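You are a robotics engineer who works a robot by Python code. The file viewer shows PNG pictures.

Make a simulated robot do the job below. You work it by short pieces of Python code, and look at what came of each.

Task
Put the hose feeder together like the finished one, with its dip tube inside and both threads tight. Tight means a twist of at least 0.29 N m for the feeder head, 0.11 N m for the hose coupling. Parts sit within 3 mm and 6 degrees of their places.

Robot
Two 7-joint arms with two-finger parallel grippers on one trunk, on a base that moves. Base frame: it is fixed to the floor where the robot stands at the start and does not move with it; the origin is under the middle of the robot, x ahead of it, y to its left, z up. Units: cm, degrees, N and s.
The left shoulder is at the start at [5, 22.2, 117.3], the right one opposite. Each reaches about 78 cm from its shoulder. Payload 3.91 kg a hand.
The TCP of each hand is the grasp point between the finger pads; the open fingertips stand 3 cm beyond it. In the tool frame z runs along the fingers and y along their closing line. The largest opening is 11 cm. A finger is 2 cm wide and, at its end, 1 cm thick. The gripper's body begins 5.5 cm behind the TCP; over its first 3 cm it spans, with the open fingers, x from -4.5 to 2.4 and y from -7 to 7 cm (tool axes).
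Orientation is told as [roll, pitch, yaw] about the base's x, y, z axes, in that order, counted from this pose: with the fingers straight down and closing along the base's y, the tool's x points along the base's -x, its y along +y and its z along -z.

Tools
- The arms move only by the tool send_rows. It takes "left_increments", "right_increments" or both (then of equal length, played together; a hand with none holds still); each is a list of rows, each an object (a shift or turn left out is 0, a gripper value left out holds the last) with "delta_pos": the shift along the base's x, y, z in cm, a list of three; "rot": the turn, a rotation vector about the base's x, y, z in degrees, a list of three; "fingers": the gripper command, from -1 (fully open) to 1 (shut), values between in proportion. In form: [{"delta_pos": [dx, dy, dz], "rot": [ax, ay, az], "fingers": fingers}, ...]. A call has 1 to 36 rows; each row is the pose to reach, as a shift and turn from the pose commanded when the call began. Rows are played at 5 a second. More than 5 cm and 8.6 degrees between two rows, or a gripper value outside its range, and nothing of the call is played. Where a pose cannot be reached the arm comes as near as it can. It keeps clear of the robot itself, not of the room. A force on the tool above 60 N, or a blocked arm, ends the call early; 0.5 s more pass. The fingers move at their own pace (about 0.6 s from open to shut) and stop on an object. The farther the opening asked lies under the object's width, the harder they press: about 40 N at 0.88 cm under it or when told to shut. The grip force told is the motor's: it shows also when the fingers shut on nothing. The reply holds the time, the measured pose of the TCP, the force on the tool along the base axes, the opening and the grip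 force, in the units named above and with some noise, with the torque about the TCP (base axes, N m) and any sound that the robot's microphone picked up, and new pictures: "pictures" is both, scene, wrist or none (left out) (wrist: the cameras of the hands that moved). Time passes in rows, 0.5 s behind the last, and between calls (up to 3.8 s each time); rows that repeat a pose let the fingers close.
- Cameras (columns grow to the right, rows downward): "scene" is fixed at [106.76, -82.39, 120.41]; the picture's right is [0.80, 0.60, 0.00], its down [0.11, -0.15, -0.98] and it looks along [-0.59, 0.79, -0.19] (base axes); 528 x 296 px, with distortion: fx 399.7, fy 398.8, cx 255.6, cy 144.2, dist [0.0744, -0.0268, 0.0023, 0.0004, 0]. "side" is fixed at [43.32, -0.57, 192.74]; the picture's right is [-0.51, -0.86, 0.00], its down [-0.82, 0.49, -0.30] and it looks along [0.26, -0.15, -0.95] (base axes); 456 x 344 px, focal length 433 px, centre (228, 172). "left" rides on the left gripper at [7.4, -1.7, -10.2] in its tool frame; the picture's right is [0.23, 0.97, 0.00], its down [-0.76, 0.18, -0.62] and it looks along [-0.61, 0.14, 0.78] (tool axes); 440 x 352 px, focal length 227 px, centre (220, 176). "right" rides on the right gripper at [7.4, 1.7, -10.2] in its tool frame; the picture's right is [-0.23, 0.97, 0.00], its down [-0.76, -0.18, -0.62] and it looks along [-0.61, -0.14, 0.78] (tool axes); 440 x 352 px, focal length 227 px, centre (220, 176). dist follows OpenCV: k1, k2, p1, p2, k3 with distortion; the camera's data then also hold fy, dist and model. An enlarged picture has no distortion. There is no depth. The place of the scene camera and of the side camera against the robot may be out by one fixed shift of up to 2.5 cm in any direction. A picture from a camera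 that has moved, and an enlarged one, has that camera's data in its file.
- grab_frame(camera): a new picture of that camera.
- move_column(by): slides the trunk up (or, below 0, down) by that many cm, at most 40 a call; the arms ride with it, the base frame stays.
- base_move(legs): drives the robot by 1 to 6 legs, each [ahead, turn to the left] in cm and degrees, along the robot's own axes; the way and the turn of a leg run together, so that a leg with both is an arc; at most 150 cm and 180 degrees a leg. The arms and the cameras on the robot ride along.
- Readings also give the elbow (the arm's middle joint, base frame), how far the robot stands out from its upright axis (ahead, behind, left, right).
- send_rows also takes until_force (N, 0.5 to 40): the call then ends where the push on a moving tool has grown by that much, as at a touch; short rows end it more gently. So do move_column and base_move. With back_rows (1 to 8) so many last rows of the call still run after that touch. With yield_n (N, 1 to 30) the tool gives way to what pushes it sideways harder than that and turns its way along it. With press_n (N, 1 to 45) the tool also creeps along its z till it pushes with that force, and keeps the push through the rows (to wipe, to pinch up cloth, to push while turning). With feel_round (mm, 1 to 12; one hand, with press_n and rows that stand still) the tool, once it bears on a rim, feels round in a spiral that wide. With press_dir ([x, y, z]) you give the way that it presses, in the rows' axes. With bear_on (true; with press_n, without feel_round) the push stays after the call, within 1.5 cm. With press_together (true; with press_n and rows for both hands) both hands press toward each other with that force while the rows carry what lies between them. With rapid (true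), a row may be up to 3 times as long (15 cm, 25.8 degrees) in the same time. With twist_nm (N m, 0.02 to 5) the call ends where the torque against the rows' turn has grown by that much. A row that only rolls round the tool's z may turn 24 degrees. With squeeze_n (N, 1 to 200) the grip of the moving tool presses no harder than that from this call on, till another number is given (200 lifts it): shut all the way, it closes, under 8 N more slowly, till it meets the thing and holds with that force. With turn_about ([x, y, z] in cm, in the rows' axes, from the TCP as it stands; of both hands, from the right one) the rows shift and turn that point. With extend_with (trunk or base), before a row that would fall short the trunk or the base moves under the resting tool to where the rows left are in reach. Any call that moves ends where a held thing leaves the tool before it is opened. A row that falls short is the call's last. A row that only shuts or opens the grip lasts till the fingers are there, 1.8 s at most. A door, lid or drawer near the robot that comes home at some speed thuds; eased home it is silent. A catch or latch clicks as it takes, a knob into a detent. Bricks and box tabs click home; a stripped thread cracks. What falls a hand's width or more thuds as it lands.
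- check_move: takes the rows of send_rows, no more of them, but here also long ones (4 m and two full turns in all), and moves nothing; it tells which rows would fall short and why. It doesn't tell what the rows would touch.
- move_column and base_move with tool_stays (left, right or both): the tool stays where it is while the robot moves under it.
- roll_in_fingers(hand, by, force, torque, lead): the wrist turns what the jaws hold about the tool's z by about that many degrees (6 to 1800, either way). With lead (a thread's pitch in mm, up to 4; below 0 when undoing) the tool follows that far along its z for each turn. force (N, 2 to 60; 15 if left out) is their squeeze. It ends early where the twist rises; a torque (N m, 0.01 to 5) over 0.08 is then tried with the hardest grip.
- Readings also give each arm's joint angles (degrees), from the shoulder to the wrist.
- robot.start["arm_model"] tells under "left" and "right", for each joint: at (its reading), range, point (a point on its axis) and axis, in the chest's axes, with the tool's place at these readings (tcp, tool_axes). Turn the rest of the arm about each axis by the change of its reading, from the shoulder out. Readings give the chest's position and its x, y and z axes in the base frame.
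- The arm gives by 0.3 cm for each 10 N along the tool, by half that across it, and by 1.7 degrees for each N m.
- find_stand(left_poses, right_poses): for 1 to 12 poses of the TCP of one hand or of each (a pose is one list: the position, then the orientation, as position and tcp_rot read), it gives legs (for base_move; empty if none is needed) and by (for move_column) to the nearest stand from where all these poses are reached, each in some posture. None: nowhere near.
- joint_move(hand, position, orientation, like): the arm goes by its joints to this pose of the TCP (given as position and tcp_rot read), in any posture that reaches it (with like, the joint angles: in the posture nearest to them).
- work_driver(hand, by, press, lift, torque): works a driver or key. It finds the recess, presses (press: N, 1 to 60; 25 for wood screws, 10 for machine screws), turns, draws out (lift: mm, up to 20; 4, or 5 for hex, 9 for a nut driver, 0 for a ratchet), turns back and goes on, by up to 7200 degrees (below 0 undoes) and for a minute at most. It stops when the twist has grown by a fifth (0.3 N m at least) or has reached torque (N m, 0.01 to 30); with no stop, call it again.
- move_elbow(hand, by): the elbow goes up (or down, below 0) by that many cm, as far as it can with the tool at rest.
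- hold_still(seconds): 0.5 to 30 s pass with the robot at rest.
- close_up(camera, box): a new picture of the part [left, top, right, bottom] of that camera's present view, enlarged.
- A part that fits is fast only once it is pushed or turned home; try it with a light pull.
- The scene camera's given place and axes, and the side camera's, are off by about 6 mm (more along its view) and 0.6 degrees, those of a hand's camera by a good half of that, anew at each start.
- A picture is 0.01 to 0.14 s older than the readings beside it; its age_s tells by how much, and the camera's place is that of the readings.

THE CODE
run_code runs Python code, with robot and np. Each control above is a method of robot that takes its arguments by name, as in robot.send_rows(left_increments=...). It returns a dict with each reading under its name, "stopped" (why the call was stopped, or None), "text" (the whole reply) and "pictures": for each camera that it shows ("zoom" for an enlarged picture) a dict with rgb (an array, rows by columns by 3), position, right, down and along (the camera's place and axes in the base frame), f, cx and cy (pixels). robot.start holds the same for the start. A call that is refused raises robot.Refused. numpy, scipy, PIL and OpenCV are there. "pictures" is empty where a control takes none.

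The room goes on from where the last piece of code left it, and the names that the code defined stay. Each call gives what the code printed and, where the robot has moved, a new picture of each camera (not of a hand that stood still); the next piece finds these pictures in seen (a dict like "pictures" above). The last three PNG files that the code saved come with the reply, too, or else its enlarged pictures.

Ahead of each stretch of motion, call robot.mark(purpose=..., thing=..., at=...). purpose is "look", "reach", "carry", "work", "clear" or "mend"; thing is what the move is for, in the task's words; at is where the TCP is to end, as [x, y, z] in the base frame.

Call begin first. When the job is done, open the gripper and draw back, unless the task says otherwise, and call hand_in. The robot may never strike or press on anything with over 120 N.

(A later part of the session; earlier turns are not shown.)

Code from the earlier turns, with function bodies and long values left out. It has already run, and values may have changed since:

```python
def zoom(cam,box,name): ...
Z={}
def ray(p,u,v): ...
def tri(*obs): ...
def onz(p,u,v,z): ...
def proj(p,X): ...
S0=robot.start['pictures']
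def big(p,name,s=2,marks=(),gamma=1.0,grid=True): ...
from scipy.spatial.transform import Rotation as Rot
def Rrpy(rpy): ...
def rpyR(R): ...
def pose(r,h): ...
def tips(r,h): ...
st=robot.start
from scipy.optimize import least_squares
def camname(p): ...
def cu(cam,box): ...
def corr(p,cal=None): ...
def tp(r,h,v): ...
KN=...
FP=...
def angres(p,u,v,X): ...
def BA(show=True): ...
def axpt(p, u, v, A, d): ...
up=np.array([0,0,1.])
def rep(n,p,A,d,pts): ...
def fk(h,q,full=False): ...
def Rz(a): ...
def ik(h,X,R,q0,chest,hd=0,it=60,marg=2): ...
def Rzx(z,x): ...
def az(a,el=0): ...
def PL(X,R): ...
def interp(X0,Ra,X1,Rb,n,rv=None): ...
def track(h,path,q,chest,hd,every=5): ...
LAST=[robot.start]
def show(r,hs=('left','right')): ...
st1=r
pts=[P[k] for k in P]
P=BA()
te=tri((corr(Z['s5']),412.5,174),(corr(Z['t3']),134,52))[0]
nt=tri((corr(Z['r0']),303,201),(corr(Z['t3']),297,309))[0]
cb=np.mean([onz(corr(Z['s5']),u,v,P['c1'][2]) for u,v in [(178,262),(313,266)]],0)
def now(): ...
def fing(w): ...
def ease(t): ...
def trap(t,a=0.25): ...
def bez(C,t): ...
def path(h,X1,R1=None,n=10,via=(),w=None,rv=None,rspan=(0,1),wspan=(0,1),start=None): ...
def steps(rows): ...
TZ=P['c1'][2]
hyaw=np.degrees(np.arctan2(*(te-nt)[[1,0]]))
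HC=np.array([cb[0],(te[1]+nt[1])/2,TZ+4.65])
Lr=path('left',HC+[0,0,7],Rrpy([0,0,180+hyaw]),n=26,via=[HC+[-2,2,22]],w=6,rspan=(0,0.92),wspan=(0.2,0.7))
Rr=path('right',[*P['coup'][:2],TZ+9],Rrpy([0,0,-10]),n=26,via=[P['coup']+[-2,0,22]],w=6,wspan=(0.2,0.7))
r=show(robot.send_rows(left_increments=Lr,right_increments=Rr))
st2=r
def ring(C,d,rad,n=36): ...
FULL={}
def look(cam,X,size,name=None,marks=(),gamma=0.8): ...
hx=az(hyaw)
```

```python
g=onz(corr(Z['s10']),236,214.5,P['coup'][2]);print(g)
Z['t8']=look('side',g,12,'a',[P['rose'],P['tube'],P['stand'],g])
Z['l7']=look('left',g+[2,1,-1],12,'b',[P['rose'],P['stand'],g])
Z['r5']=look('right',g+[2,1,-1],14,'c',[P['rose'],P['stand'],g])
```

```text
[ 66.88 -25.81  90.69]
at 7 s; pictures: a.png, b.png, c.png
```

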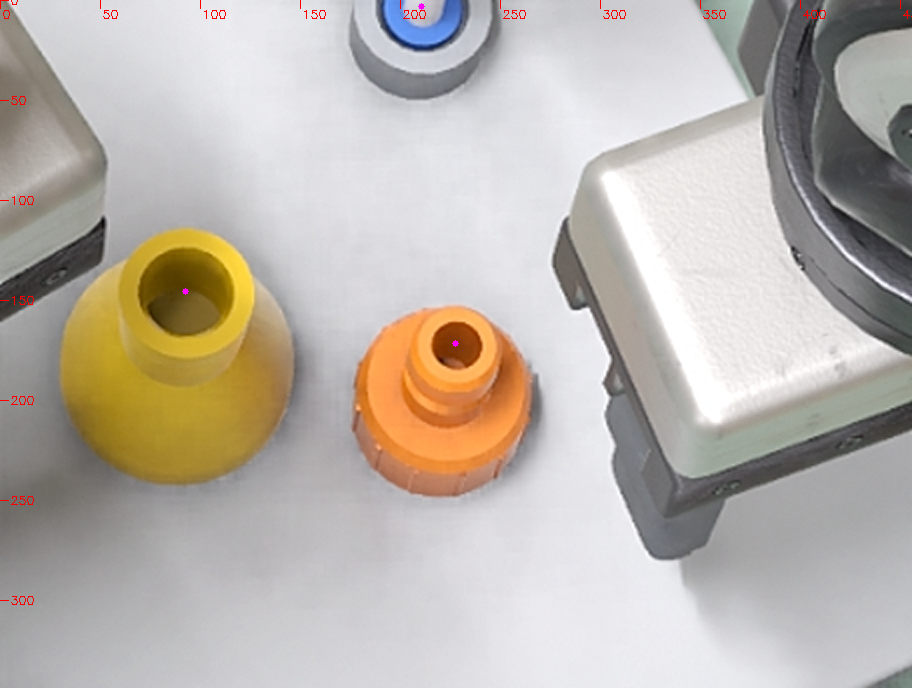

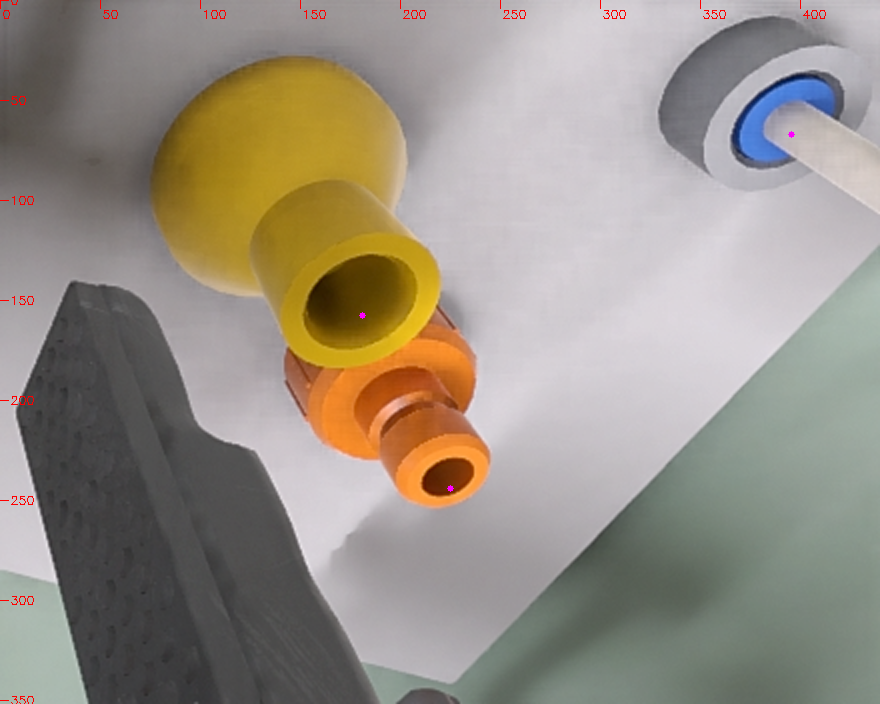

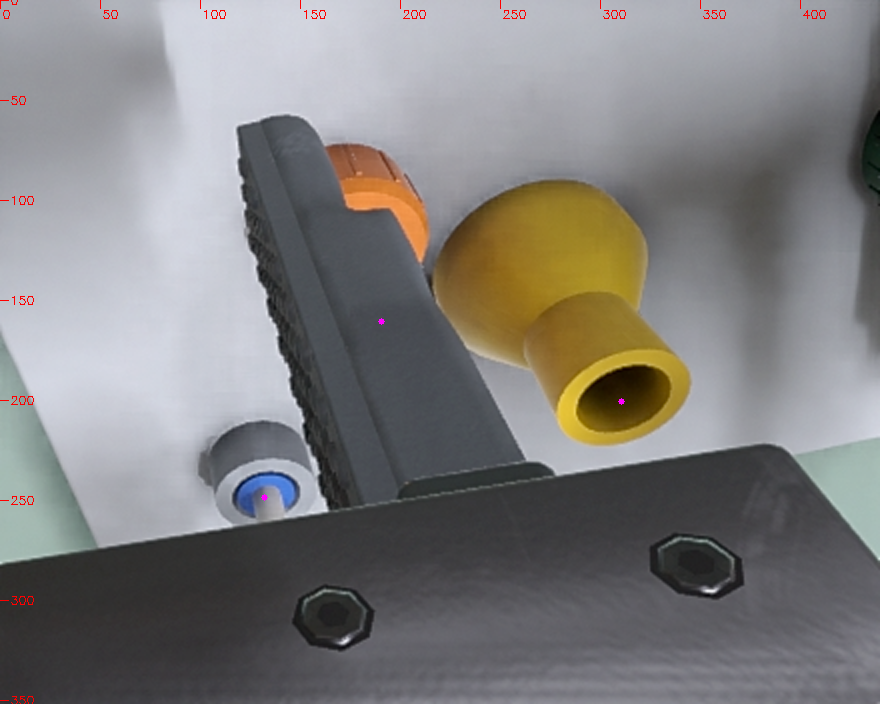

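```python
FP['rose']+=[(Z['l7'],360/2,301/2),(Z['r5'],623.5/2,397.5/2),(Z['t8'],186/2,293/2),(Z['s10'],653/2,392/2)]
FP['stand']+=[(Z['l7'],788/2,119/2),(Z['r5'],266/2,493/2)]
FP['coup2']=[(Z['s10'],236,214.5),(Z['t8'],456.5/2,344.5/2),(Z['l7'],447.5/2,477/2)]
FP['c3']+=[(Z['l7'],455/2,684/2),(Z['r4'],127/2,127/2)]
FP['atip']+=[(Z['l6'],422/2,444/2)]
KN+=[(Z['s10'],(722+800)/4,(205+211)/4,tp(st2,'left',[0,3.55,3]),.1),(Z['s10'],(843+918)/4,(148+153)/4,tp(st2,'left',[0,-3.55,3]),.1),
     (Z['s10'],(57+134)/4,(405+419)/4,tp(st2,'right',[0,-3.52,3]),.1),(Z['s10'],(274+349)/4,(339+350)/4,tp(st2,'right',[0,3.52,3]),.1)]
P=BA()
def tool(r,h,X):
    p,R=pose(r,h);return R.T@(np.array(X)-p)
for uv in [(255,378),(460,243)]: print('block top',tool(st,'right',onz(corr(Z['hs']),uv[0]/2,uv[1]/2,119.24+9.8)))
for uv in [(175,372),(365,241)]: print('block bot',tool(st,'right',onz(corr(Z['hs']),uv[0]/2,uv[1]/2,119.24+5.9)))
for uv in [(590,160),(700,440)]: print('housing top',tool(st2,'right',onz(corr(Z['t8']),uv[0]/2,uv[1]/2,95.52+10.6)))
print('housing bot',tool(st2,'right',onz(corr(Z['t8']),668/2,516/2,95.52+5.5)))
```

```text
cost 19.709913836946345 {'scene': array([ 0.  ,  0.  , -0.29, -0.55, -0.34, -0.27]), 'side': array([-0.02,  0.08,  0.14,  0.11,  0.04, -0.13]), 'left': array([-0.05, -0.19,  0.28, -0.08,  0.09,  0.25]), 'right': array([ 0.22, -0.02, -0.04, -0.  ,  0.06, -0.04]), 'shift': array([ 0.53, -0.54, -1.23])}
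scene [ 0.04 -0.03]; scene [0.02 0.  ]; scene [-0.07  0.06]; scene [-0.09  0.07]; side [-0.07 -0.02]; right [ 0.01 -0.07]; right [ 0.05 -0.01]; right [-0.03 -0.02]; right [-0.05 -0.01]; left [ 0.   -0.13]; left [ 0.02 -0.07]; left [-0.02 -0.14]; left [-0.04 -0.09]; scene [-0.04  0.03]; scene [-0.07 -0.05]; scene [ 0.05 -0.14]; scene [-0.02 -0.12]; 
tube [ 73.29 -29.25 101.23] [array([0.02, 0.  ]), array([0.02, 0.  ])]
stand [ 73.3  -29.27  88.11] [array([0.04, 0.02]), array([0.02, 0.01]), array([ 0.04, -0.08]), array([0.02, 0.14]), array([0.01, 0.09])]
rose [ 69.97 -22.04  91.38] [array([-0.01,  0.01]), array([-0.05, -0.04]), array([ 0.05, -0.09]), array([-0.  ,  0.12]), array([0.03, 0.08]), array([-0.02, -0.02]), array([-0.07,  0.02])]
coup [ 61.65 -30.35  90.78] [array([-0., -0.]), array([-0., -0.]), array([-0.09,  0.07]), array([ 0.02, -0.09]), array([0.05, 0.01])]
jar [59.6  22.11 99.88] [array([ 0.03, -0.01]), array([ 0.03, -0.  ]), array([ 0.05, -0.05])]
atip [ 68.92 -13.04  92.9 ] [array([-0., -0.]), array([ 0., -0.]), array([-0.01, -0.01])]
atail [ 71.8  -13.07  92.99] [array([ 0.02, -0.  ]), array([0.02, 0.01])]
ftail [ 75.85  16.01 104.69] [array([ 0.01, -0.  ]), array([0.01, 0.01])]
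c1 [79.58 -4.82 86.61] [array([-0., -0.]), array([-0.02, -0.01]), array([-0.03, -0.08])]
c2 [60.89 -3.31 86.61] [array([-0.01,  0.04]), array([-0.03,  0.11]), array([0.  , 0.03]), array([-0.06,  0.02])]
c3 [ 58.55 -33.02  86.61] [array([ 0.02, -0.02]), array([-0.05,  0.08]), array([ 0.06, -0.12]), array([0.02, 0.02]), array([-0.03,  0.07]), array([0.05, 0.01])]
c4 [ 77.34 -34.55  86.62] [array([0.01, 0.02]), array([-0.02, -0.08])]
tab [ 40.71 -52.71  85.83] [array([-0.01,  0.04]), array([0.03, 0.11]), array([0.02, 0.12])]
coup2 [ 66.9  -25.75  90.78] [array([0.01, 0.02]), array([-0.01,  0.  ]), array([0.02, 0.11])]
block top [-4.51  1.67 -9.79]
block top [-4.52 -1.25 -9.79]
block bot [-4.42  1.52 -5.89]
block bot [-4.48 -1.39 -5.89]
housing top [ -2.05   5.42 -10.63]
housing top [  2.56   5.58 -10.61]
housing bot [ 2.28  5.34 -5.51]
at 7 s; pictures: none, as the robot has not moved
```

```python
TZ=P['c1'][2]
te=tri((corr(Z['s5']),412.5,174),(corr(Z['t3']),134,52))[0];nt=tri((corr(Z['r0']),303,201),(corr(Z['t3']),297,309))[0]
cb=np.mean([onz(corr(Z['s5']),u,v,TZ) for u,v in [(178,262),(313,266)]],0)
def circfit(pts):
    pts=np.array(pts)[:,:2];s=least_squares(lambda x:np.linalg.norm(pts-x[:2],axis=1)-x[2],[*pts.mean(0),2]);return s.x
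c1=circfit([onz(corr(Z['l6']),u/2,v/2,TZ+1.9) for u,v in [(322,268),(551,272),(345,337),(520,355),(360,197)]])
c2=circfit([onz(corr(Z['t3']),u,v,TZ+1.9) for u,v in [(156.5,190),(212,246),(270,190),(255,153),(175,232)]])
print(te,nt,cb,c1,c2)
HC=np.array([(cb[0]+c1[0]+c2[0])/3,(te[1]+nt[1])/2,TZ+4.64]);print(HC)
rep('body',Z['l6'],HC,hx,[(u/2,v/2) for u,v in [(421,40),(400,150),(361,360),(584,87),(541,235),(503,378),(348,590),(407,595)]])
assert abs(HC[0]-70)<0.2
Lr=path('left',HC+[0,0,1.7],Rrpy([0,0,180+hyaw]),n=7)
Lr+=[dict(Lr[-1],fingers=1.0)]*2
r=show(robot.send_rows(left_increments=Lr),['left']);st3=r
Z['l8']=look('left',HC,16,'a',[P['atip'],te,nt,ring(HC-[0,0,2.75],up,2.3)])
Z['s11']=look('scene',HC,10,'b',[tips(r,'left'),te,nt,ring(HC-[0,0,4.64],up,2.3)])
```

```text
[ 76.03 -12.93  91.25] [ 63.37 -13.2   91.24] [ 70.01 -13.2   86.61] [ 70.14 -13.05   2.33] [ 69.99 -13.08   2.36]
[ 70.05 -13.06  91.25]
body [(-1.33, 4.78), (-1.33, 3.17), (-1.33, -0.59), (1.27, 4.75), (1.26, 2.43), (1.32, -0.25), (-0.68, -6.07), (0.61, -5.83)]
t 10.1 stopped None
left [69.98, -12.96, 92.97] [-0.1, 0.2, -178.8] F [0.4, 0.8, 2.6] T [0.08, -0.1, 0.02] w 2.49 40.3 q [84.9, -1.1, -92.3, 51.9, 87.2, -85.0, -115.5] el [55.61, 11.75, 114.6]
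   left_mean force: [0.55, 0.82, 2.21]
   right_mean force: [-0.26, -0.16, 0.08]
   left joints allow a turn about the tool's z of: [50.0, -280.0]
   robot x, y, heading: [17.85, -1.69, -10.2]
   stands out: [63.0, 29.3, 29.3, 47.6]
   chest position: [17.81, -1.62, 117.27]
at 10 s; pictures: scene, left, side, a.png, b.png
```

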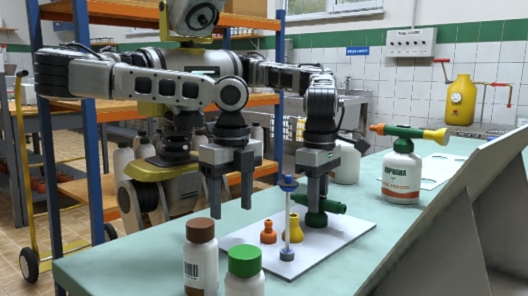

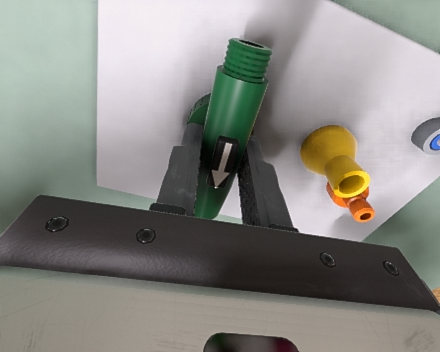

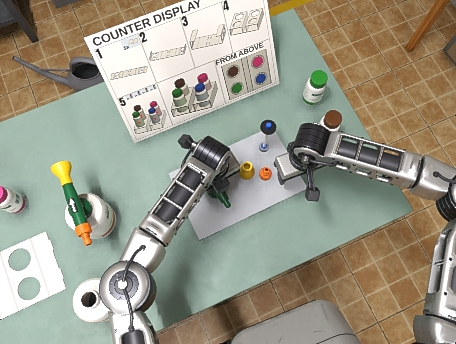

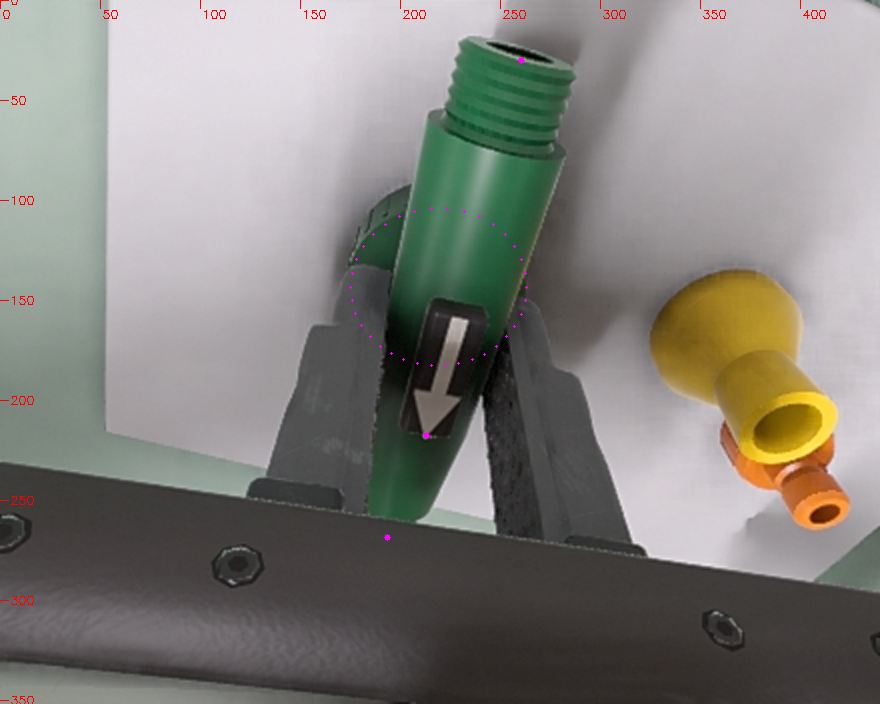

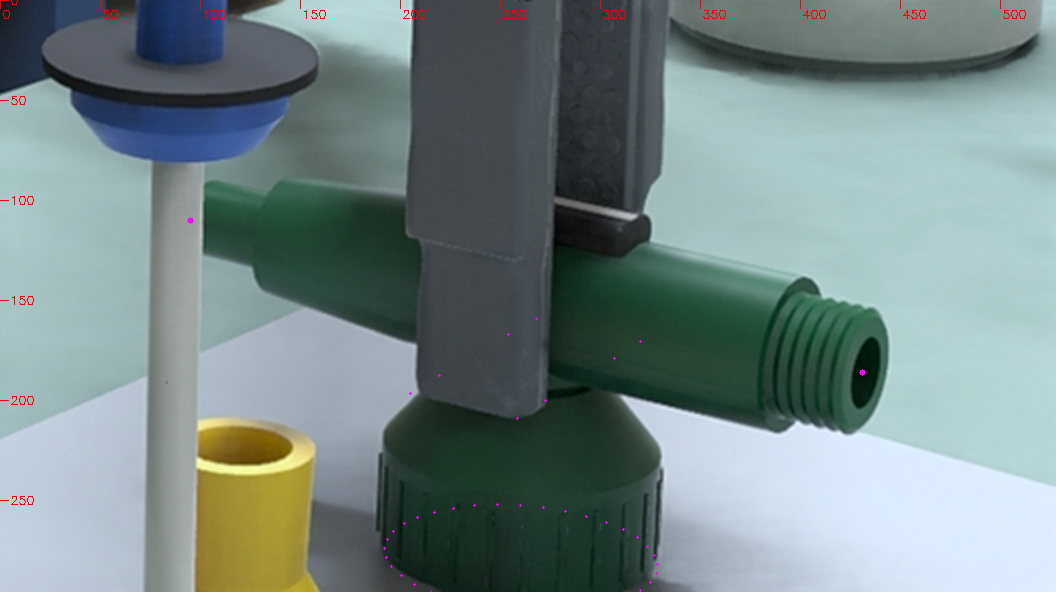

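```python
HT=np.array([0.07,0,1.72])   # head centre in the left tool frame
RL=Rzx(az(-30),up)
X0,_=pose(now(),'left')
Lr=path('left',np.array([70,-11,100.5])-RL@HT,RL,n=18,via=[X0+[0,0.5,8]],rspan=(0.17,1))
Rr=[{'delta_pos':[0,0,0]}]*7+path('right',[*P['coup2'][:2],TZ+8.3],Rrpy([0,0,12]),n=11,w=4.5)
print(steps(Lr),steps(Rr));c=robot.check_move(left_increments=Lr,right_increments=Rr)['text'];print(c)
assert c.startswith('every row')
robot.mark(purpose='reach',thing='hose coupling',at=[*map(float,P['coup2'][:2]),float(TZ+3.3)])
r=show(robot.send_rows(left_increments=Lr,right_increments=Rr));st4=r
Z['r6']=look('right',P['coup2']+[0,1,-1],11,'a',[P['coup2'],P['rose'],ring([*P['coup2'][:2],TZ],up,1.57),tips(r,'right')])
Z['s12']=look('scene',[69,-22,95],17,'b',[tips(r,'left'),tips(r,'right'),P['coup2'],tp(r,'left',HT+[-6.68,0,0]),tp(r,'left',HT+[5.98,0,0])])
Z['t9']=look('side',[70,-20,98],26,'c',[tips(r,'left'),tp(r,'left',HT+[5.98,0,0])])
```

```text
(np.float64(0.95), np.float64(7.4)) (np.float64(0.83), np.float64(2.3))
every row is in reach
t 14.1 stopped None
left [68.6, -10.21, 100.35] [-22.9, 89.7, 127.0] F [0.3, 0.3, -0.6] T [0.01, 0.02, 0.0] w 2.49 40.2 q [83.9, 24.1, -117.6, 110.8, -25.1, -73.7, -63.4] el [55.78, 25.14, 113.09]
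right [66.79, -25.87, 94.84] [0.2, -0.2, 11.7] F [0.6, -0.1, 0.6] T [-0.01, -0.01, 0.02] w 4.5 0.1 q [89.2, 30.0, -95.5, 77.9, -89.3, 83.8, -153.9] el [42.99, -41.79, 116.74]
   left joints allow a turn about the tool's z of: [140.0, -300.0]
   right joints allow a turn about the tool's z of: [320.0, -10.0]
   robot x, y, heading: [17.85, -1.69, -10.2]
   stands out: [57.3, 29.3, 39.3, 41.9]
   chest position: [17.84, -1.63, 117.31]
at 14 s; pictures: scene, right, left, side, a.png, b.png, c.png
```

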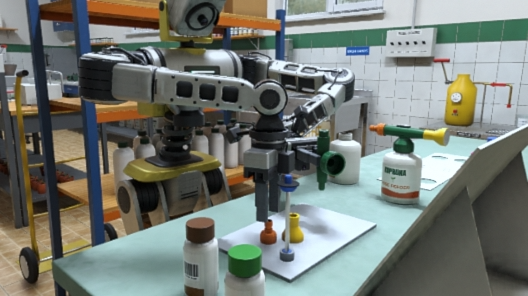

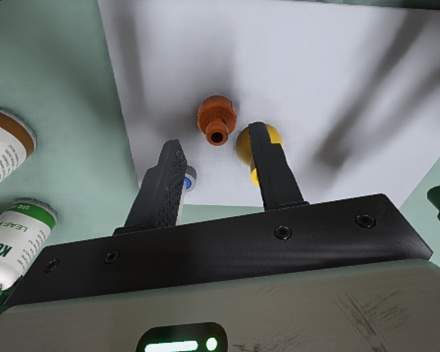

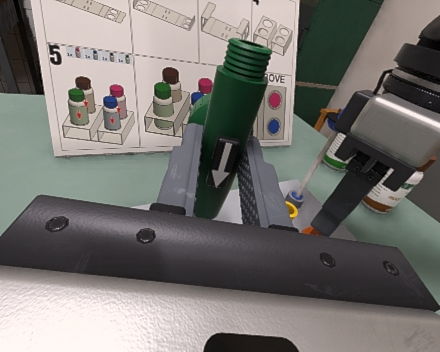

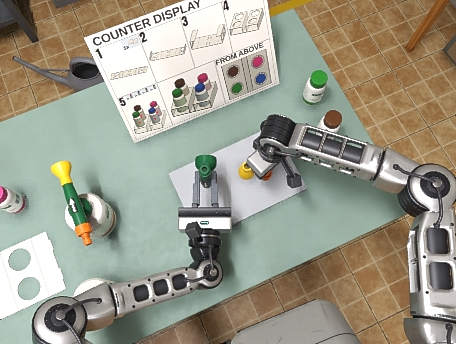

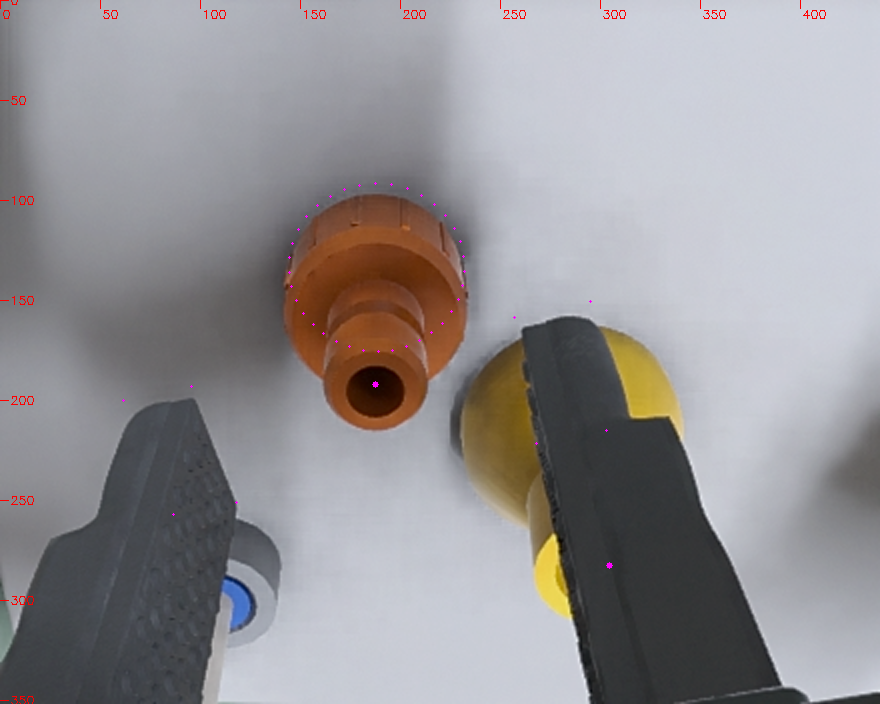

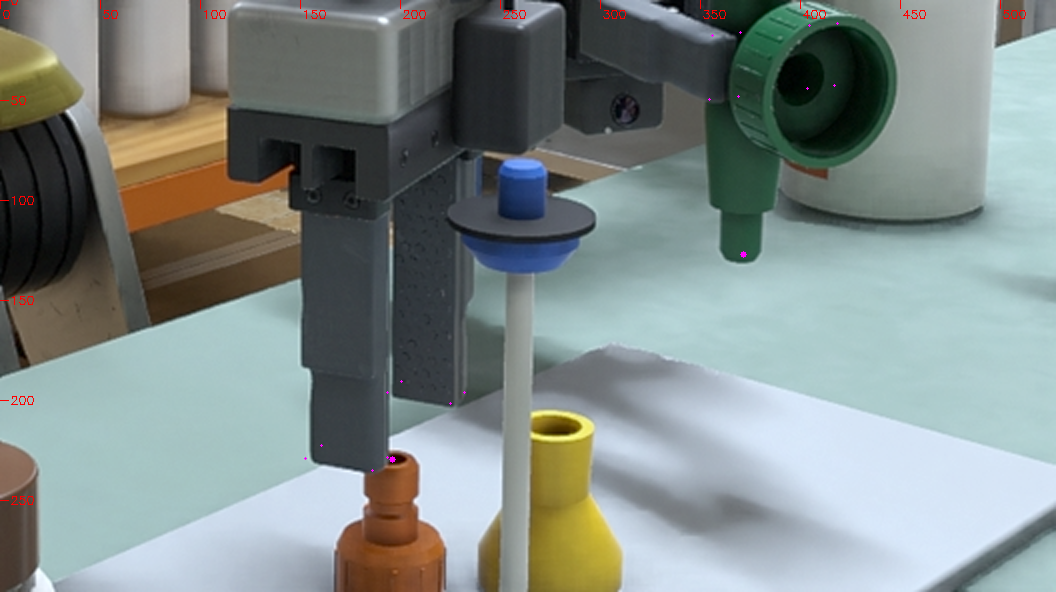

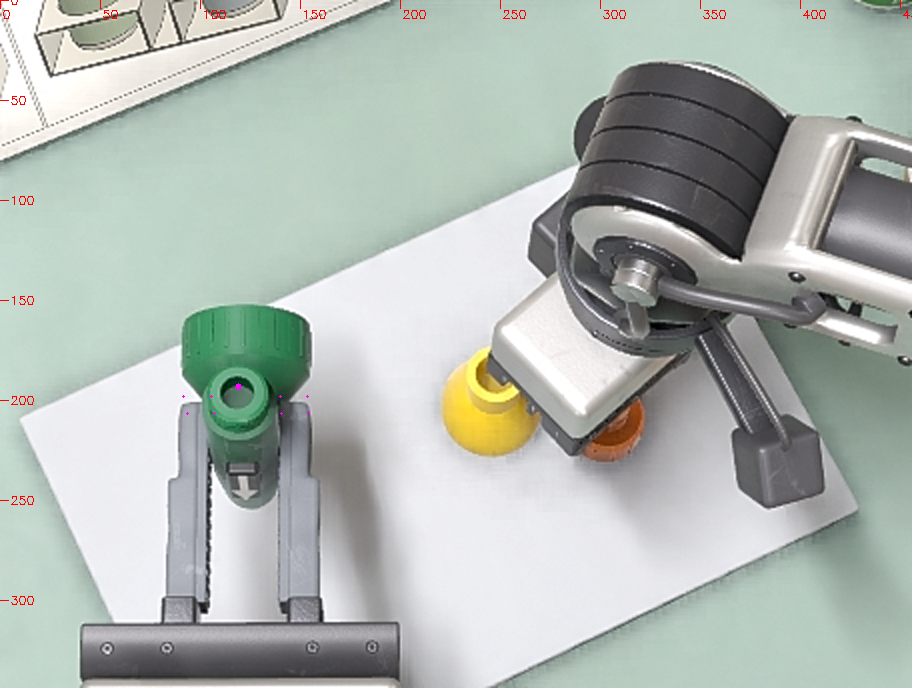

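```python
for i in range(3):
    g=robot.grab_frame(camera='right');print(g['pictures']['right']['position'],np.round(g['pictures']['right']['along'],4).tolist(),[k for k in g if k!='pictures'],g['text'])
def mount(r,h,p):
    X,R=pose(r,h);M=np.array([p['right'],p['down'],p['along']]).T
    return R.T@(p['position']-X),R.T@M
MT={}
for h,L in (('right',[(st,'r1'),(st1,'r3'),(st2,'r4'),(st4,'r6')]),('left',[(st,'l2'),(st1,'l4'),(st2,'l6'),(st3,'l8')])):
    ms=[mount(s,h,Z[k]) for s,k in L]
    if h=='left': ms.append(mount(st4,h,seen['left']))
    for t,M in ms: print(h,t,Rot.from_matrix(M).as_rotvec(degrees=True))
    MT[h]=ms
print(st2['right_position'],st3['right_position'],st2['right_tcp_rot'],st3['right_tcp_rot'])
```

```text
[ 59.25 -25.64 104.8 ] [0.6243, -0.013, -0.781] ['stopped', 'text', 'taken'] taken
[ 59.25 -25.64 104.8 ] [0.6243, -0.013, -0.781] ['stopped', 'text', 'taken'] taken
[ 59.25 -25.64 104.8 ] [0.6243, -0.013, -0.781] ['stopped', 'text', 'taken'] taken
right [  7.46   1.78 -10.1 ] [-27.32 -34.45  98.77]
right [  7.35   1.91 -10.11] [-27.32 -34.65  98.81]
right [  7.53   1.69 -10.  ] [-27.52 -34.56  98.7 ]
right [ 7.3   1.79 -9.98] [-27.32 -34.51  98.77]
left [  7.24  -1.65 -10.18] [-32.4  -25.86  73.8 ]
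left [  7.36  -1.68 -10.12] [-32.34 -25.8   73.97]
left [  7.53  -1.86 -10.15] [-32.56 -25.81  73.8 ]
left [  7.54  -1.75 -10.13] [-32.73 -25.75  73.7 ]
left [  7.39  -1.77 -10.1 ] [-32.4  -25.69  73.81]
[61.8, -30.26, 95.52] [61.78, -30.25, 95.55] [-0.2, 0.3, -9.9] [-0.2, 0.2, -9.9]
at 14 s; pictures: none, as the robot has not moved
```

```python
def mnt(h):
    return np.mean([t for t,M in MT[h]],0),Rot.from_matrix([M for t,M in MT[h]]).mean().as_matrix()
def campose(h,p=None):
    p=p or robot.grab_frame(camera=h)['pictures'][h]
    t,M=mnt(h);Mc=Rot.from_matrix(np.array([p['right'],p['down'],p['along']]).T).as_matrix();R=Mc@M.T
    return p['position']-R@t,R
def ctp(h,v,p=None):
    X,R=campose(h,p);return X+R@np.array(v,float)
def ctips(h):
    p,R=campose(h);w=now()[h+'_grip_width']/2
    return np.array([p+R@np.array([sx,sy*(w+t),3]) for sx in(-1,1) for sy in(-1,1) for t in (0,1)])
KS=[('hr',279.5,549.5,'r1',[0,-6,3]),('hr',689,536,'r1',[0,6,3]),('hl',464,574.5,'l2',[0,-6,3]),('hl',706.5,568,'l2',[0,6,3]),('hs',555,315,'r1',[-1,-5.5,3]),
 ('r1',368,168,'r1',[1,-5.5,3]),('r1',439,298,'r1',[-1,-5.5,3]),('r2',417,73,'r1',[1,5.5,3]),('r2',420,238,'r1',[-1,5.5,3]),
 ('l2',776,93,'l2',[1,-5.52,3]),('l2',777,259,'l2',[-1,-5.52,3]),('l3',683,81,'l2',[1,5.52,3]),('l3',598,237,'l2',[-1,5.52,3]),
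 ('s10',761,208,'l6',[0,3.55,3]),('s10',880.5,150.5,'l6',[0,-3.55,3]),('s10',95.5,412,'r4',[0,-3.52,3]),('s10',311.5,344.5,'r4',[0,3.52,3]),
 ('s12',349.5,461,'r6',[0,-2.75,3]),('s12',429.5,397,'r6',[0,2.75,3])]
Z['l9']=dict(seen['left'],cam='left')
KS+=[('t9',245,402,'l9',[1,0,3])]
def mkKN():
    KN[:]=[(Z[a],u/2,v/2,ctp(Z[k]['cam'],t,Z[k]),0.06 if a!='hs' else 0.1) for a,u,v,k,t in KS]
mkKN()
FP['coup2']+=[(Z['r6'],375/2,390.5/2),(Z['l8'],824/2,513/2)]
FP['rose']+=[(Z['l8'],786/2,427.5/2)]
FP['c2']+=[(Z['l8'],105/2,431/2)]
P=BA();TZ=P['c1'][2]
print(campose('right'),campose('left'))
```

```text
cost 25.231030946069552 {'scene': array([-0.15, -0.01, -0.28, -0.73, -0.15, -0.28]), 'side': array([-0.16,  0.  ,  0.2 , -0.06,  0.  ,  0.05]), 'left': array([-0.01, -0.09,  0.27, -0.04,  0.05,  0.27]), 'right': array([ 0.2 , -0.08, -0.08, -0.08,  0.05,  0.05]), 'shift': array([ 0.6 , -0.83, -0.85])}
scene [ 0.02 -0.01]; scene [-0.05 -0.  ]; scene [0.03 0.02]; scene [-0.03  0.03]; side [-0.07  0.04]; right [-0.   -0.05]; right [0.04 0.01]; right [-0.02 -0.03]; right [-0.03 -0.01]; left [ 0.02 -0.02]; left [0.03 0.04]; left [-0.04 -0.04]; left [-0.05 -0.  ]; scene [0.07 0.04]; scene [-0.   -0.04]; scene [ 0.01 -0.07]; scene [-0.11 -0.06]; scene [0.04 0.04]; scene [-0.02 -0.02]; side [-0.01 -0.12]; 
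tube [ 73.3  -29.32 101.34] [array([ 0.02, -0.  ]), array([0.02, 0.01])]
stand [ 73.29 -29.31  88.14] [array([0.03, 0.02]), array([0.02, 0.03]), array([ 0.03, -0.08]), array([0.04, 0.07]), array([0.  , 0.14])]
rose [ 69.99 -22.07  91.42] [array([-0.02,  0.01]), array([-0.06, -0.02]), array([ 0.06, -0.06]), array([0.02, 0.05]), array([0.02, 0.15]), array([-0.03,  0.  ]), array([-0.08,  0.02]), array([0.05, 0.01])]
coup [ 61.64 -30.39  90.82] [array([0.02, 0.  ]), array([0., 0.]), array([-0.07,  0.08]), array([ 0.01, -0.06]), array([ 0.02, -0.03])]
jar [59.77 22.2  99.87] [array([ 0.04, -0.  ]), array([0.04, 0.02]), array([0.06, 0.02])]
atip [ 68.98 -13.07  92.96] [array([-0.02, -0.02]), array([0., 0.]), array([ 0.  , -0.11])]
atail [ 71.88 -13.1   93.05] [array([ 0.02, -0.  ]), array([0.01, 0.01])]
ftail [ 76.05  16.   104.76] [array([ 0.02, -0.01]), array([0.02, 0.01])]
c1 [79.71 -4.83 86.63] [array([-0.03,  0.  ]), array([-0.03, -0.02]), array([-0.03, -0.03])]
c2 [60.95 -3.3  86.63] [array([0.02, 0.04]), array([0.01, 0.13]), array([0.02, 0.04]), array([-0.05,  0.03]), array([-0.01, -0.02])]
c3 [ 58.52 -33.04  86.63] [array([ 0.02, -0.02]), array([-0.03,  0.07]), array([ 0.06, -0.12]), array([ 0.01, -0.04]), array([-0.03,  0.03]), array([0.04, 0.05])]
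c4 [ 77.33 -34.6   86.63] [array([0.01, 0.02]), array([-0.03, -0.08])]
tab [ 40.61 -52.76  85.82] [array([0.08, 0.06]), array([0.06, 0.08]), array([-0.03,  0.08])]
coup2 [ 66.9  -25.77  90.81] [array([0.01, 0.02]), array([-0.01,  0.02]), array([0.04, 0.05]), array([ 0.01, -0.02]), array([0.06, 0.03])]
(array([ 66.89, -25.85,  94.77]), array([[-0.98, -0.2 ,  0.  ],
       [-0.2 ,  0.98,  0.  ],
       [-0.  ,  0.  , -1.  ]])) (array([ 68.66, -10.21, 100.35]), array([[ 0.  , -0.5 ,  0.87],
       [-0.  , -0.87, -0.5 ],
       [ 1.  , -0.  , -0.  ]]))
at 14 s; pictures: none, as the robot has not moved
```

```python
Rr=path('right',[*P['coup2'][:2],TZ+3.35],Rrpy([0,0,12]),n=8,start=campose('right'))
r=show(robot.send_rows(right_increments=Rr,until_force=4),['right'])
if r['stopped'] is None:
    r=show(robot.send_rows(right_increments=[{'fingers':1.0}],squeeze_n=25),['right'])
st5=r;print(campose('right'))
Z['r7']=look('right',P['coup2']+[0,0,-2],8,'a',[P['coup2'],P['rose'],ring([*P['coup2'][:2],TZ],up,1.55),ctips('right')])
Z['s13']=look('scene',[69,-26,94],17,'b',[ctips('right'),P['coup2'],P['tube'],P['rose']])
```

```text
t 16.5 stopped None
right [66.81, -25.82, 90.0] [0.3, -0.2, 12.2] F [-0.1, 0.4, 0.2] T [0.01, 0.0, -0.02] w 4.5 0.1 q [84.5, 29.0, -97.2, 75.9, -92.2, 79.0, -154.8] el [43.11, -41.43, 114.56]
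   right joints allow a turn about the tool's z of: [320.0, -10.0]
   robot x, y, heading: [17.85, -1.69, -10.2]
   stands out: [57.3, 29.3, 39.3, 41.6]
   chest position: [17.83, -1.63, 117.31]
t 17.5 stopped None
right [66.83, -25.84, 89.98] [0.1, 0.1, 12.1] F [0.9, 0.4, -0.2] T [0.0, -0.02, 0.0] w 3.01 23.2 q [84.5, 28.8, -97.2, 75.6, -92.1, 79.2, -154.9] el [43.09, -41.22, 114.46]
   left_mean force: [0.24, -0.11, -0.57]
   right_mean force: [-0.01, 0.18, 0.11]
   right joints allow a turn about the tool's z of: [320.0, -10.0]
   robot x, y, heading: [17.85, -1.69, -10.2]
   stands out: [57.4, 29.3, 39.3, 41.5]
   chest position: [17.83, -1.64, 117.31]
(array([ 66.9 , -25.69,  90.  ]), array([[-0.98, -0.21, -0.  ],
       [-0.21,  0.98,  0.  ],
       [ 0.  ,  0.  , -1.  ]]))
at 18 s; pictures: scene, right, left, side, a.png, b.png
```

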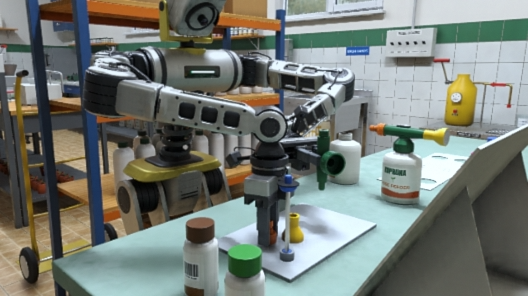

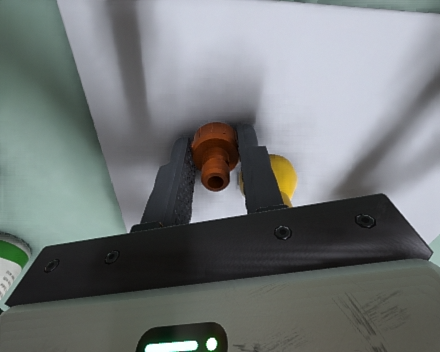

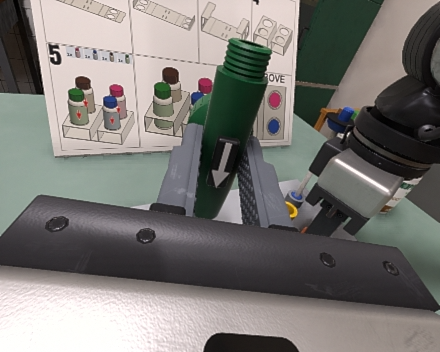

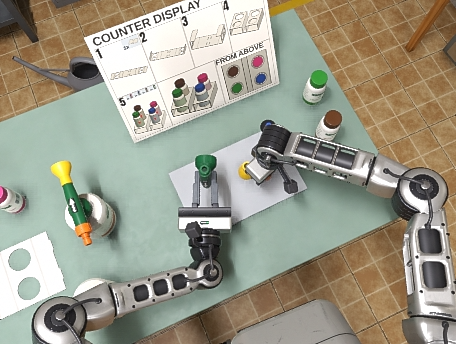

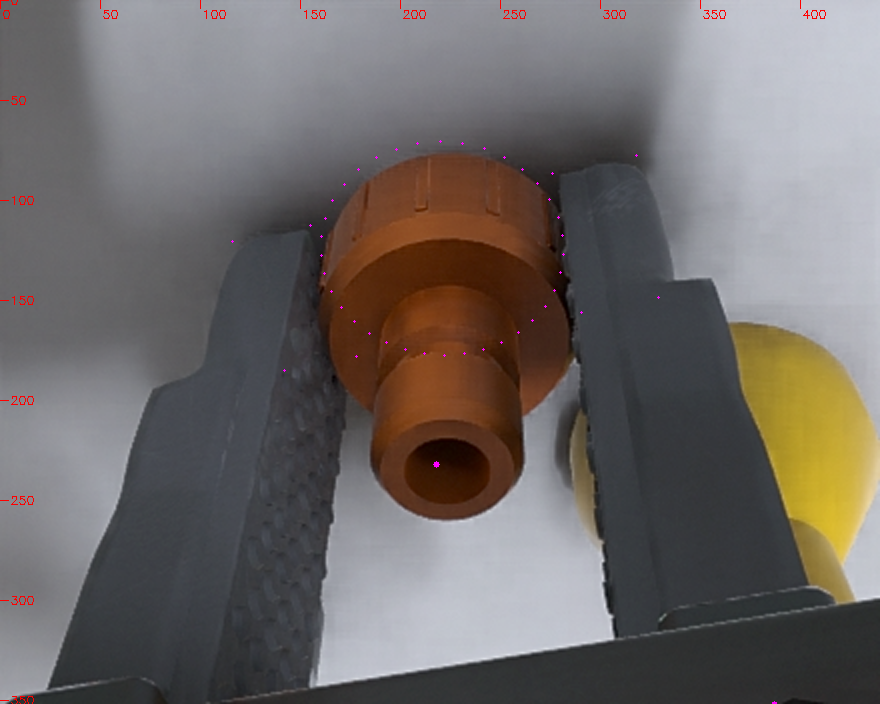

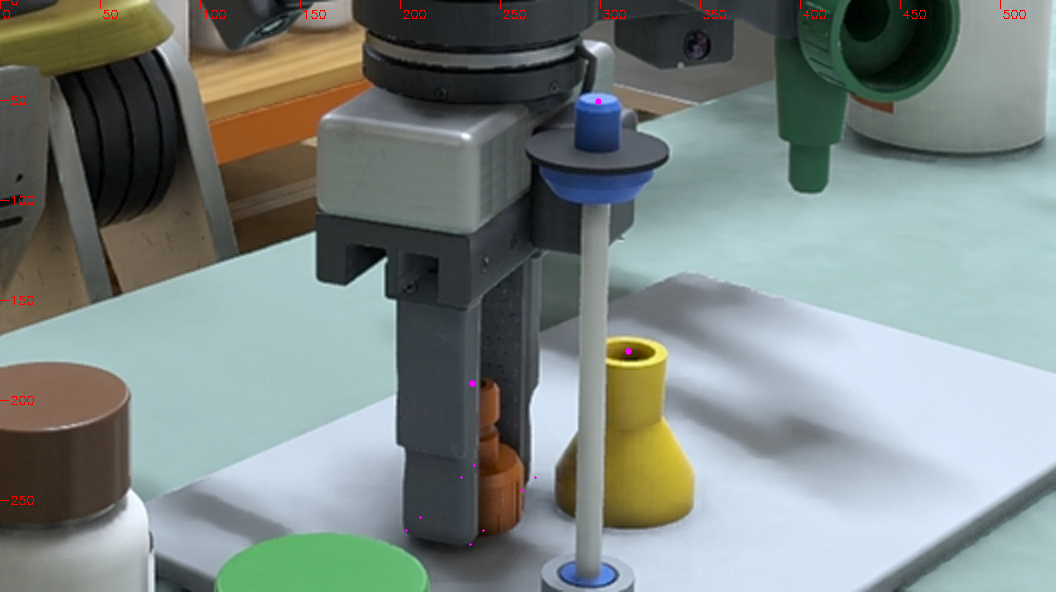

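```python
def hold(n): return [{'delta_pos':[0,0,0]}]*n
def pad(a,b):
    n=max(len(a),len(b));return a+[a[-1]]*(n-len(a)),b+[b[-1]]*(n-len(b))
HT=np.array([0.03,0,1.70]);NOSE=HT+[-6.72,0,0];THR=HT+[6.0,0,0]
s=campose('right')
Rr=path('right',[65.5,-29.5,109],Rrpy([0,0,12]),n=12,via=[s[0]+[-1,-0.5,12]],start=s)
s=campose('left');tg=P['rose']+[0,0,0.7]-RL@NOSE
Lr=hold(8)+path('left',tg,RL,n=11,via=[tg+[0,1,1.5]],start=s)
Lr,Rr=pad(Lr,Rr)
print(steps(Lr),steps(Rr));c=robot.check_move(left_increments=Lr,right_increments=Rr)['text'];print(c)
assert c.startswith('every row')
robot.mark(purpose='carry',thing='feeder head to the rose',at=[float(v) for v in tg])
r=show(robot.send_rows(left_increments=Lr,right_increments=Rr));st6=r
n_=ctp('left',NOSE);print(n_,campose('left')[1][:,0].round(4).tolist())
mk=[ring(P['rose'],up,0.75),ring(n_+[0,0,0.15],up,0.68),ring(ctp('left',THR),up,1.0)]
Z['r8']=look('right',P['rose']+[0,0,1],7,'a',mk)
Z['s14']=look('scene',P['rose']+[0,0,2],9,'b',mk)
Z['t10']=look('side',P['rose']+[0,0,6],10,'c',mk)
```

```text
(np.float64(1.9), np.float64(0.0)) (np.float64(2.44), np.float64(0.0))
every row is in reach
t 21.7 stopped None
left [68.49, -21.11, 98.8] [139.1, 89.7, -71.2] F [0.5, 0.6, -0.3] T [0.04, 0.02, 0.06] w 2.49 40.0 q [78.4, 3.8, -113.1, 90.1, -20.5, -72.8, -65.3] el [54.96, 14.59, 110.61]
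right [65.56, -29.61, 109.06] [-0.3, -0.2, 12.2] F [-0.2, 0.3, -0.1] T [0.0, 0.05, 0.01] w 2.99 23.5 q [103.5, 34.7, -91.0, 78.1, -80.8, 98.8, -158.2] el [40.58, -43.58, 123.01]
   left joints allow a turn about the tool's z of: [140.0, -230.0]
   right joints allow a turn about the tool's z of: [330.0, -10.0]
   robot x, y, heading: [17.85, -1.69, -10.2]
   stands out: [56.9, 29.3, 29.3, 43.8]
   chest position: [17.85, -1.74, 117.33]
[ 69.94 -22.16  92.15] [-0.0007, 0.0054, 1.0]
at 22 s; pictures: scene, right, left, side, a.png, b.png, c.png
```

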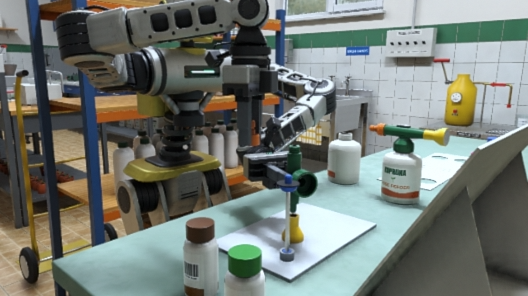

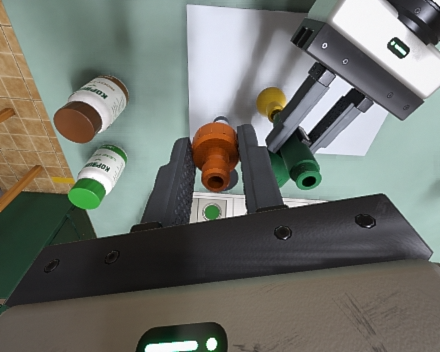

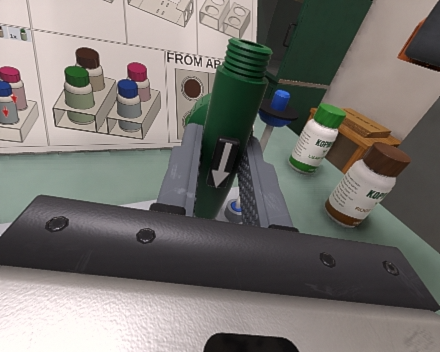

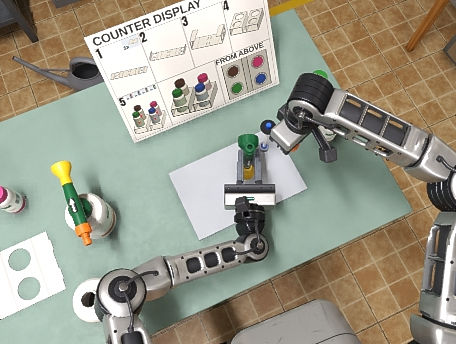

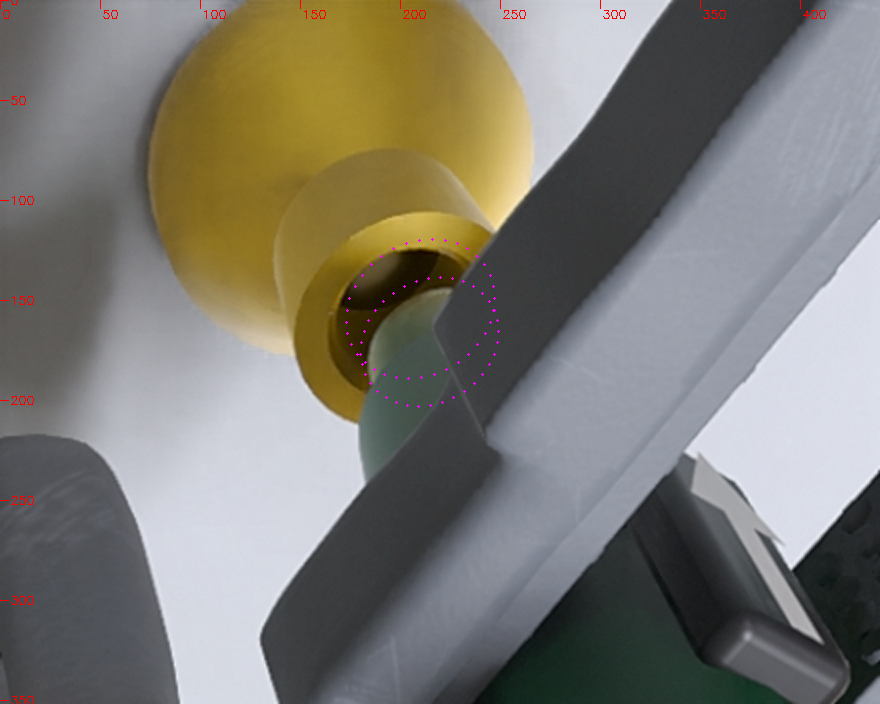

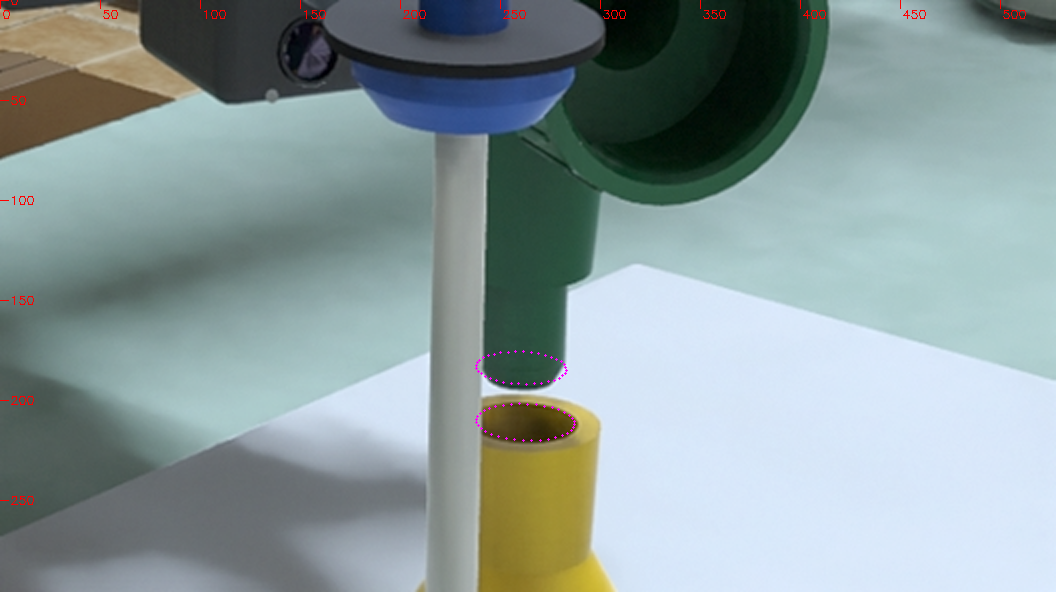

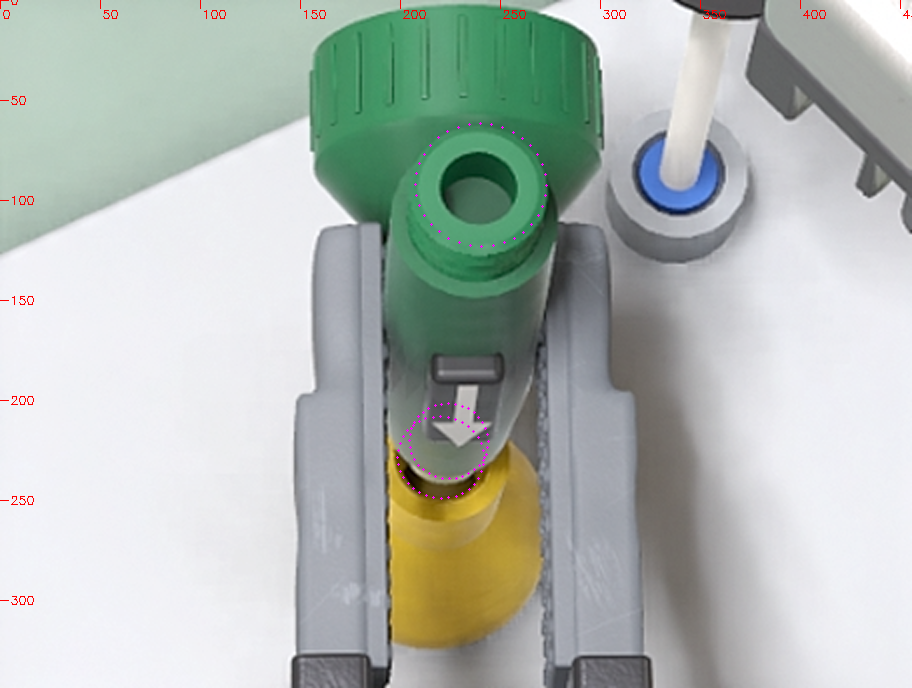

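```python
s=campose('left')
robot.mark(purpose='work',thing='rose onto the feeder head',at=[float(v) for v in s[0]+[0,0,-2.45]])
Lr=[{'delta_pos':[0.06,0.02,-z]} for z in (0.2,0.45,0.7,0.9,1.1,1.3,1.5,1.7,1.9,2.05,2.2,2.35,2.5,2.6,2.7,2.8,2.9,3.0,3.1,3.2)]
r=show(robot.send_rows(left_increments=Lr,until_force=22),['left']);st7=r
n_=ctp('left',NOSE);print(n_,campose('left')[1][:,0].round(4).tolist())
mk=[ring(P['rose'],up,1.15),ring(ctp('left',THR),up,1.0)]
Z['s15']=look('scene',P['rose']+[0,0,0],10,'a',mk)
Z['l10']=look('left',ctp('left',HT+[2.5,0,0]),10,'b',mk)
```

```text
t 25.9 stopped None
left [68.46, -21.17, 96.38] [177.1, 89.1, -33.0] F [-0.9, 1.8, 12.5] T [0.06, 0.0, 0.01] w 2.49 40.2 q [76.0, 2.5, -115.5, 86.5, -23.5, -72.7, -62.1] el [54.82, 14.14, 109.32]
   left joints allow a turn about the tool's z of: [140.0, -250.0]
   robot x, y, heading: [17.85, -1.69, -10.2]
   stands out: [56.9, 29.3, 29.3, 43.8]
   chest position: [17.66, -1.58, 117.2]
   heard: snap
[ 70.04 -22.07  89.7 ] [-0.0122, 0.0078, 0.9999]
at 26 s; pictures: scene, left, side, a.png, b.png
```

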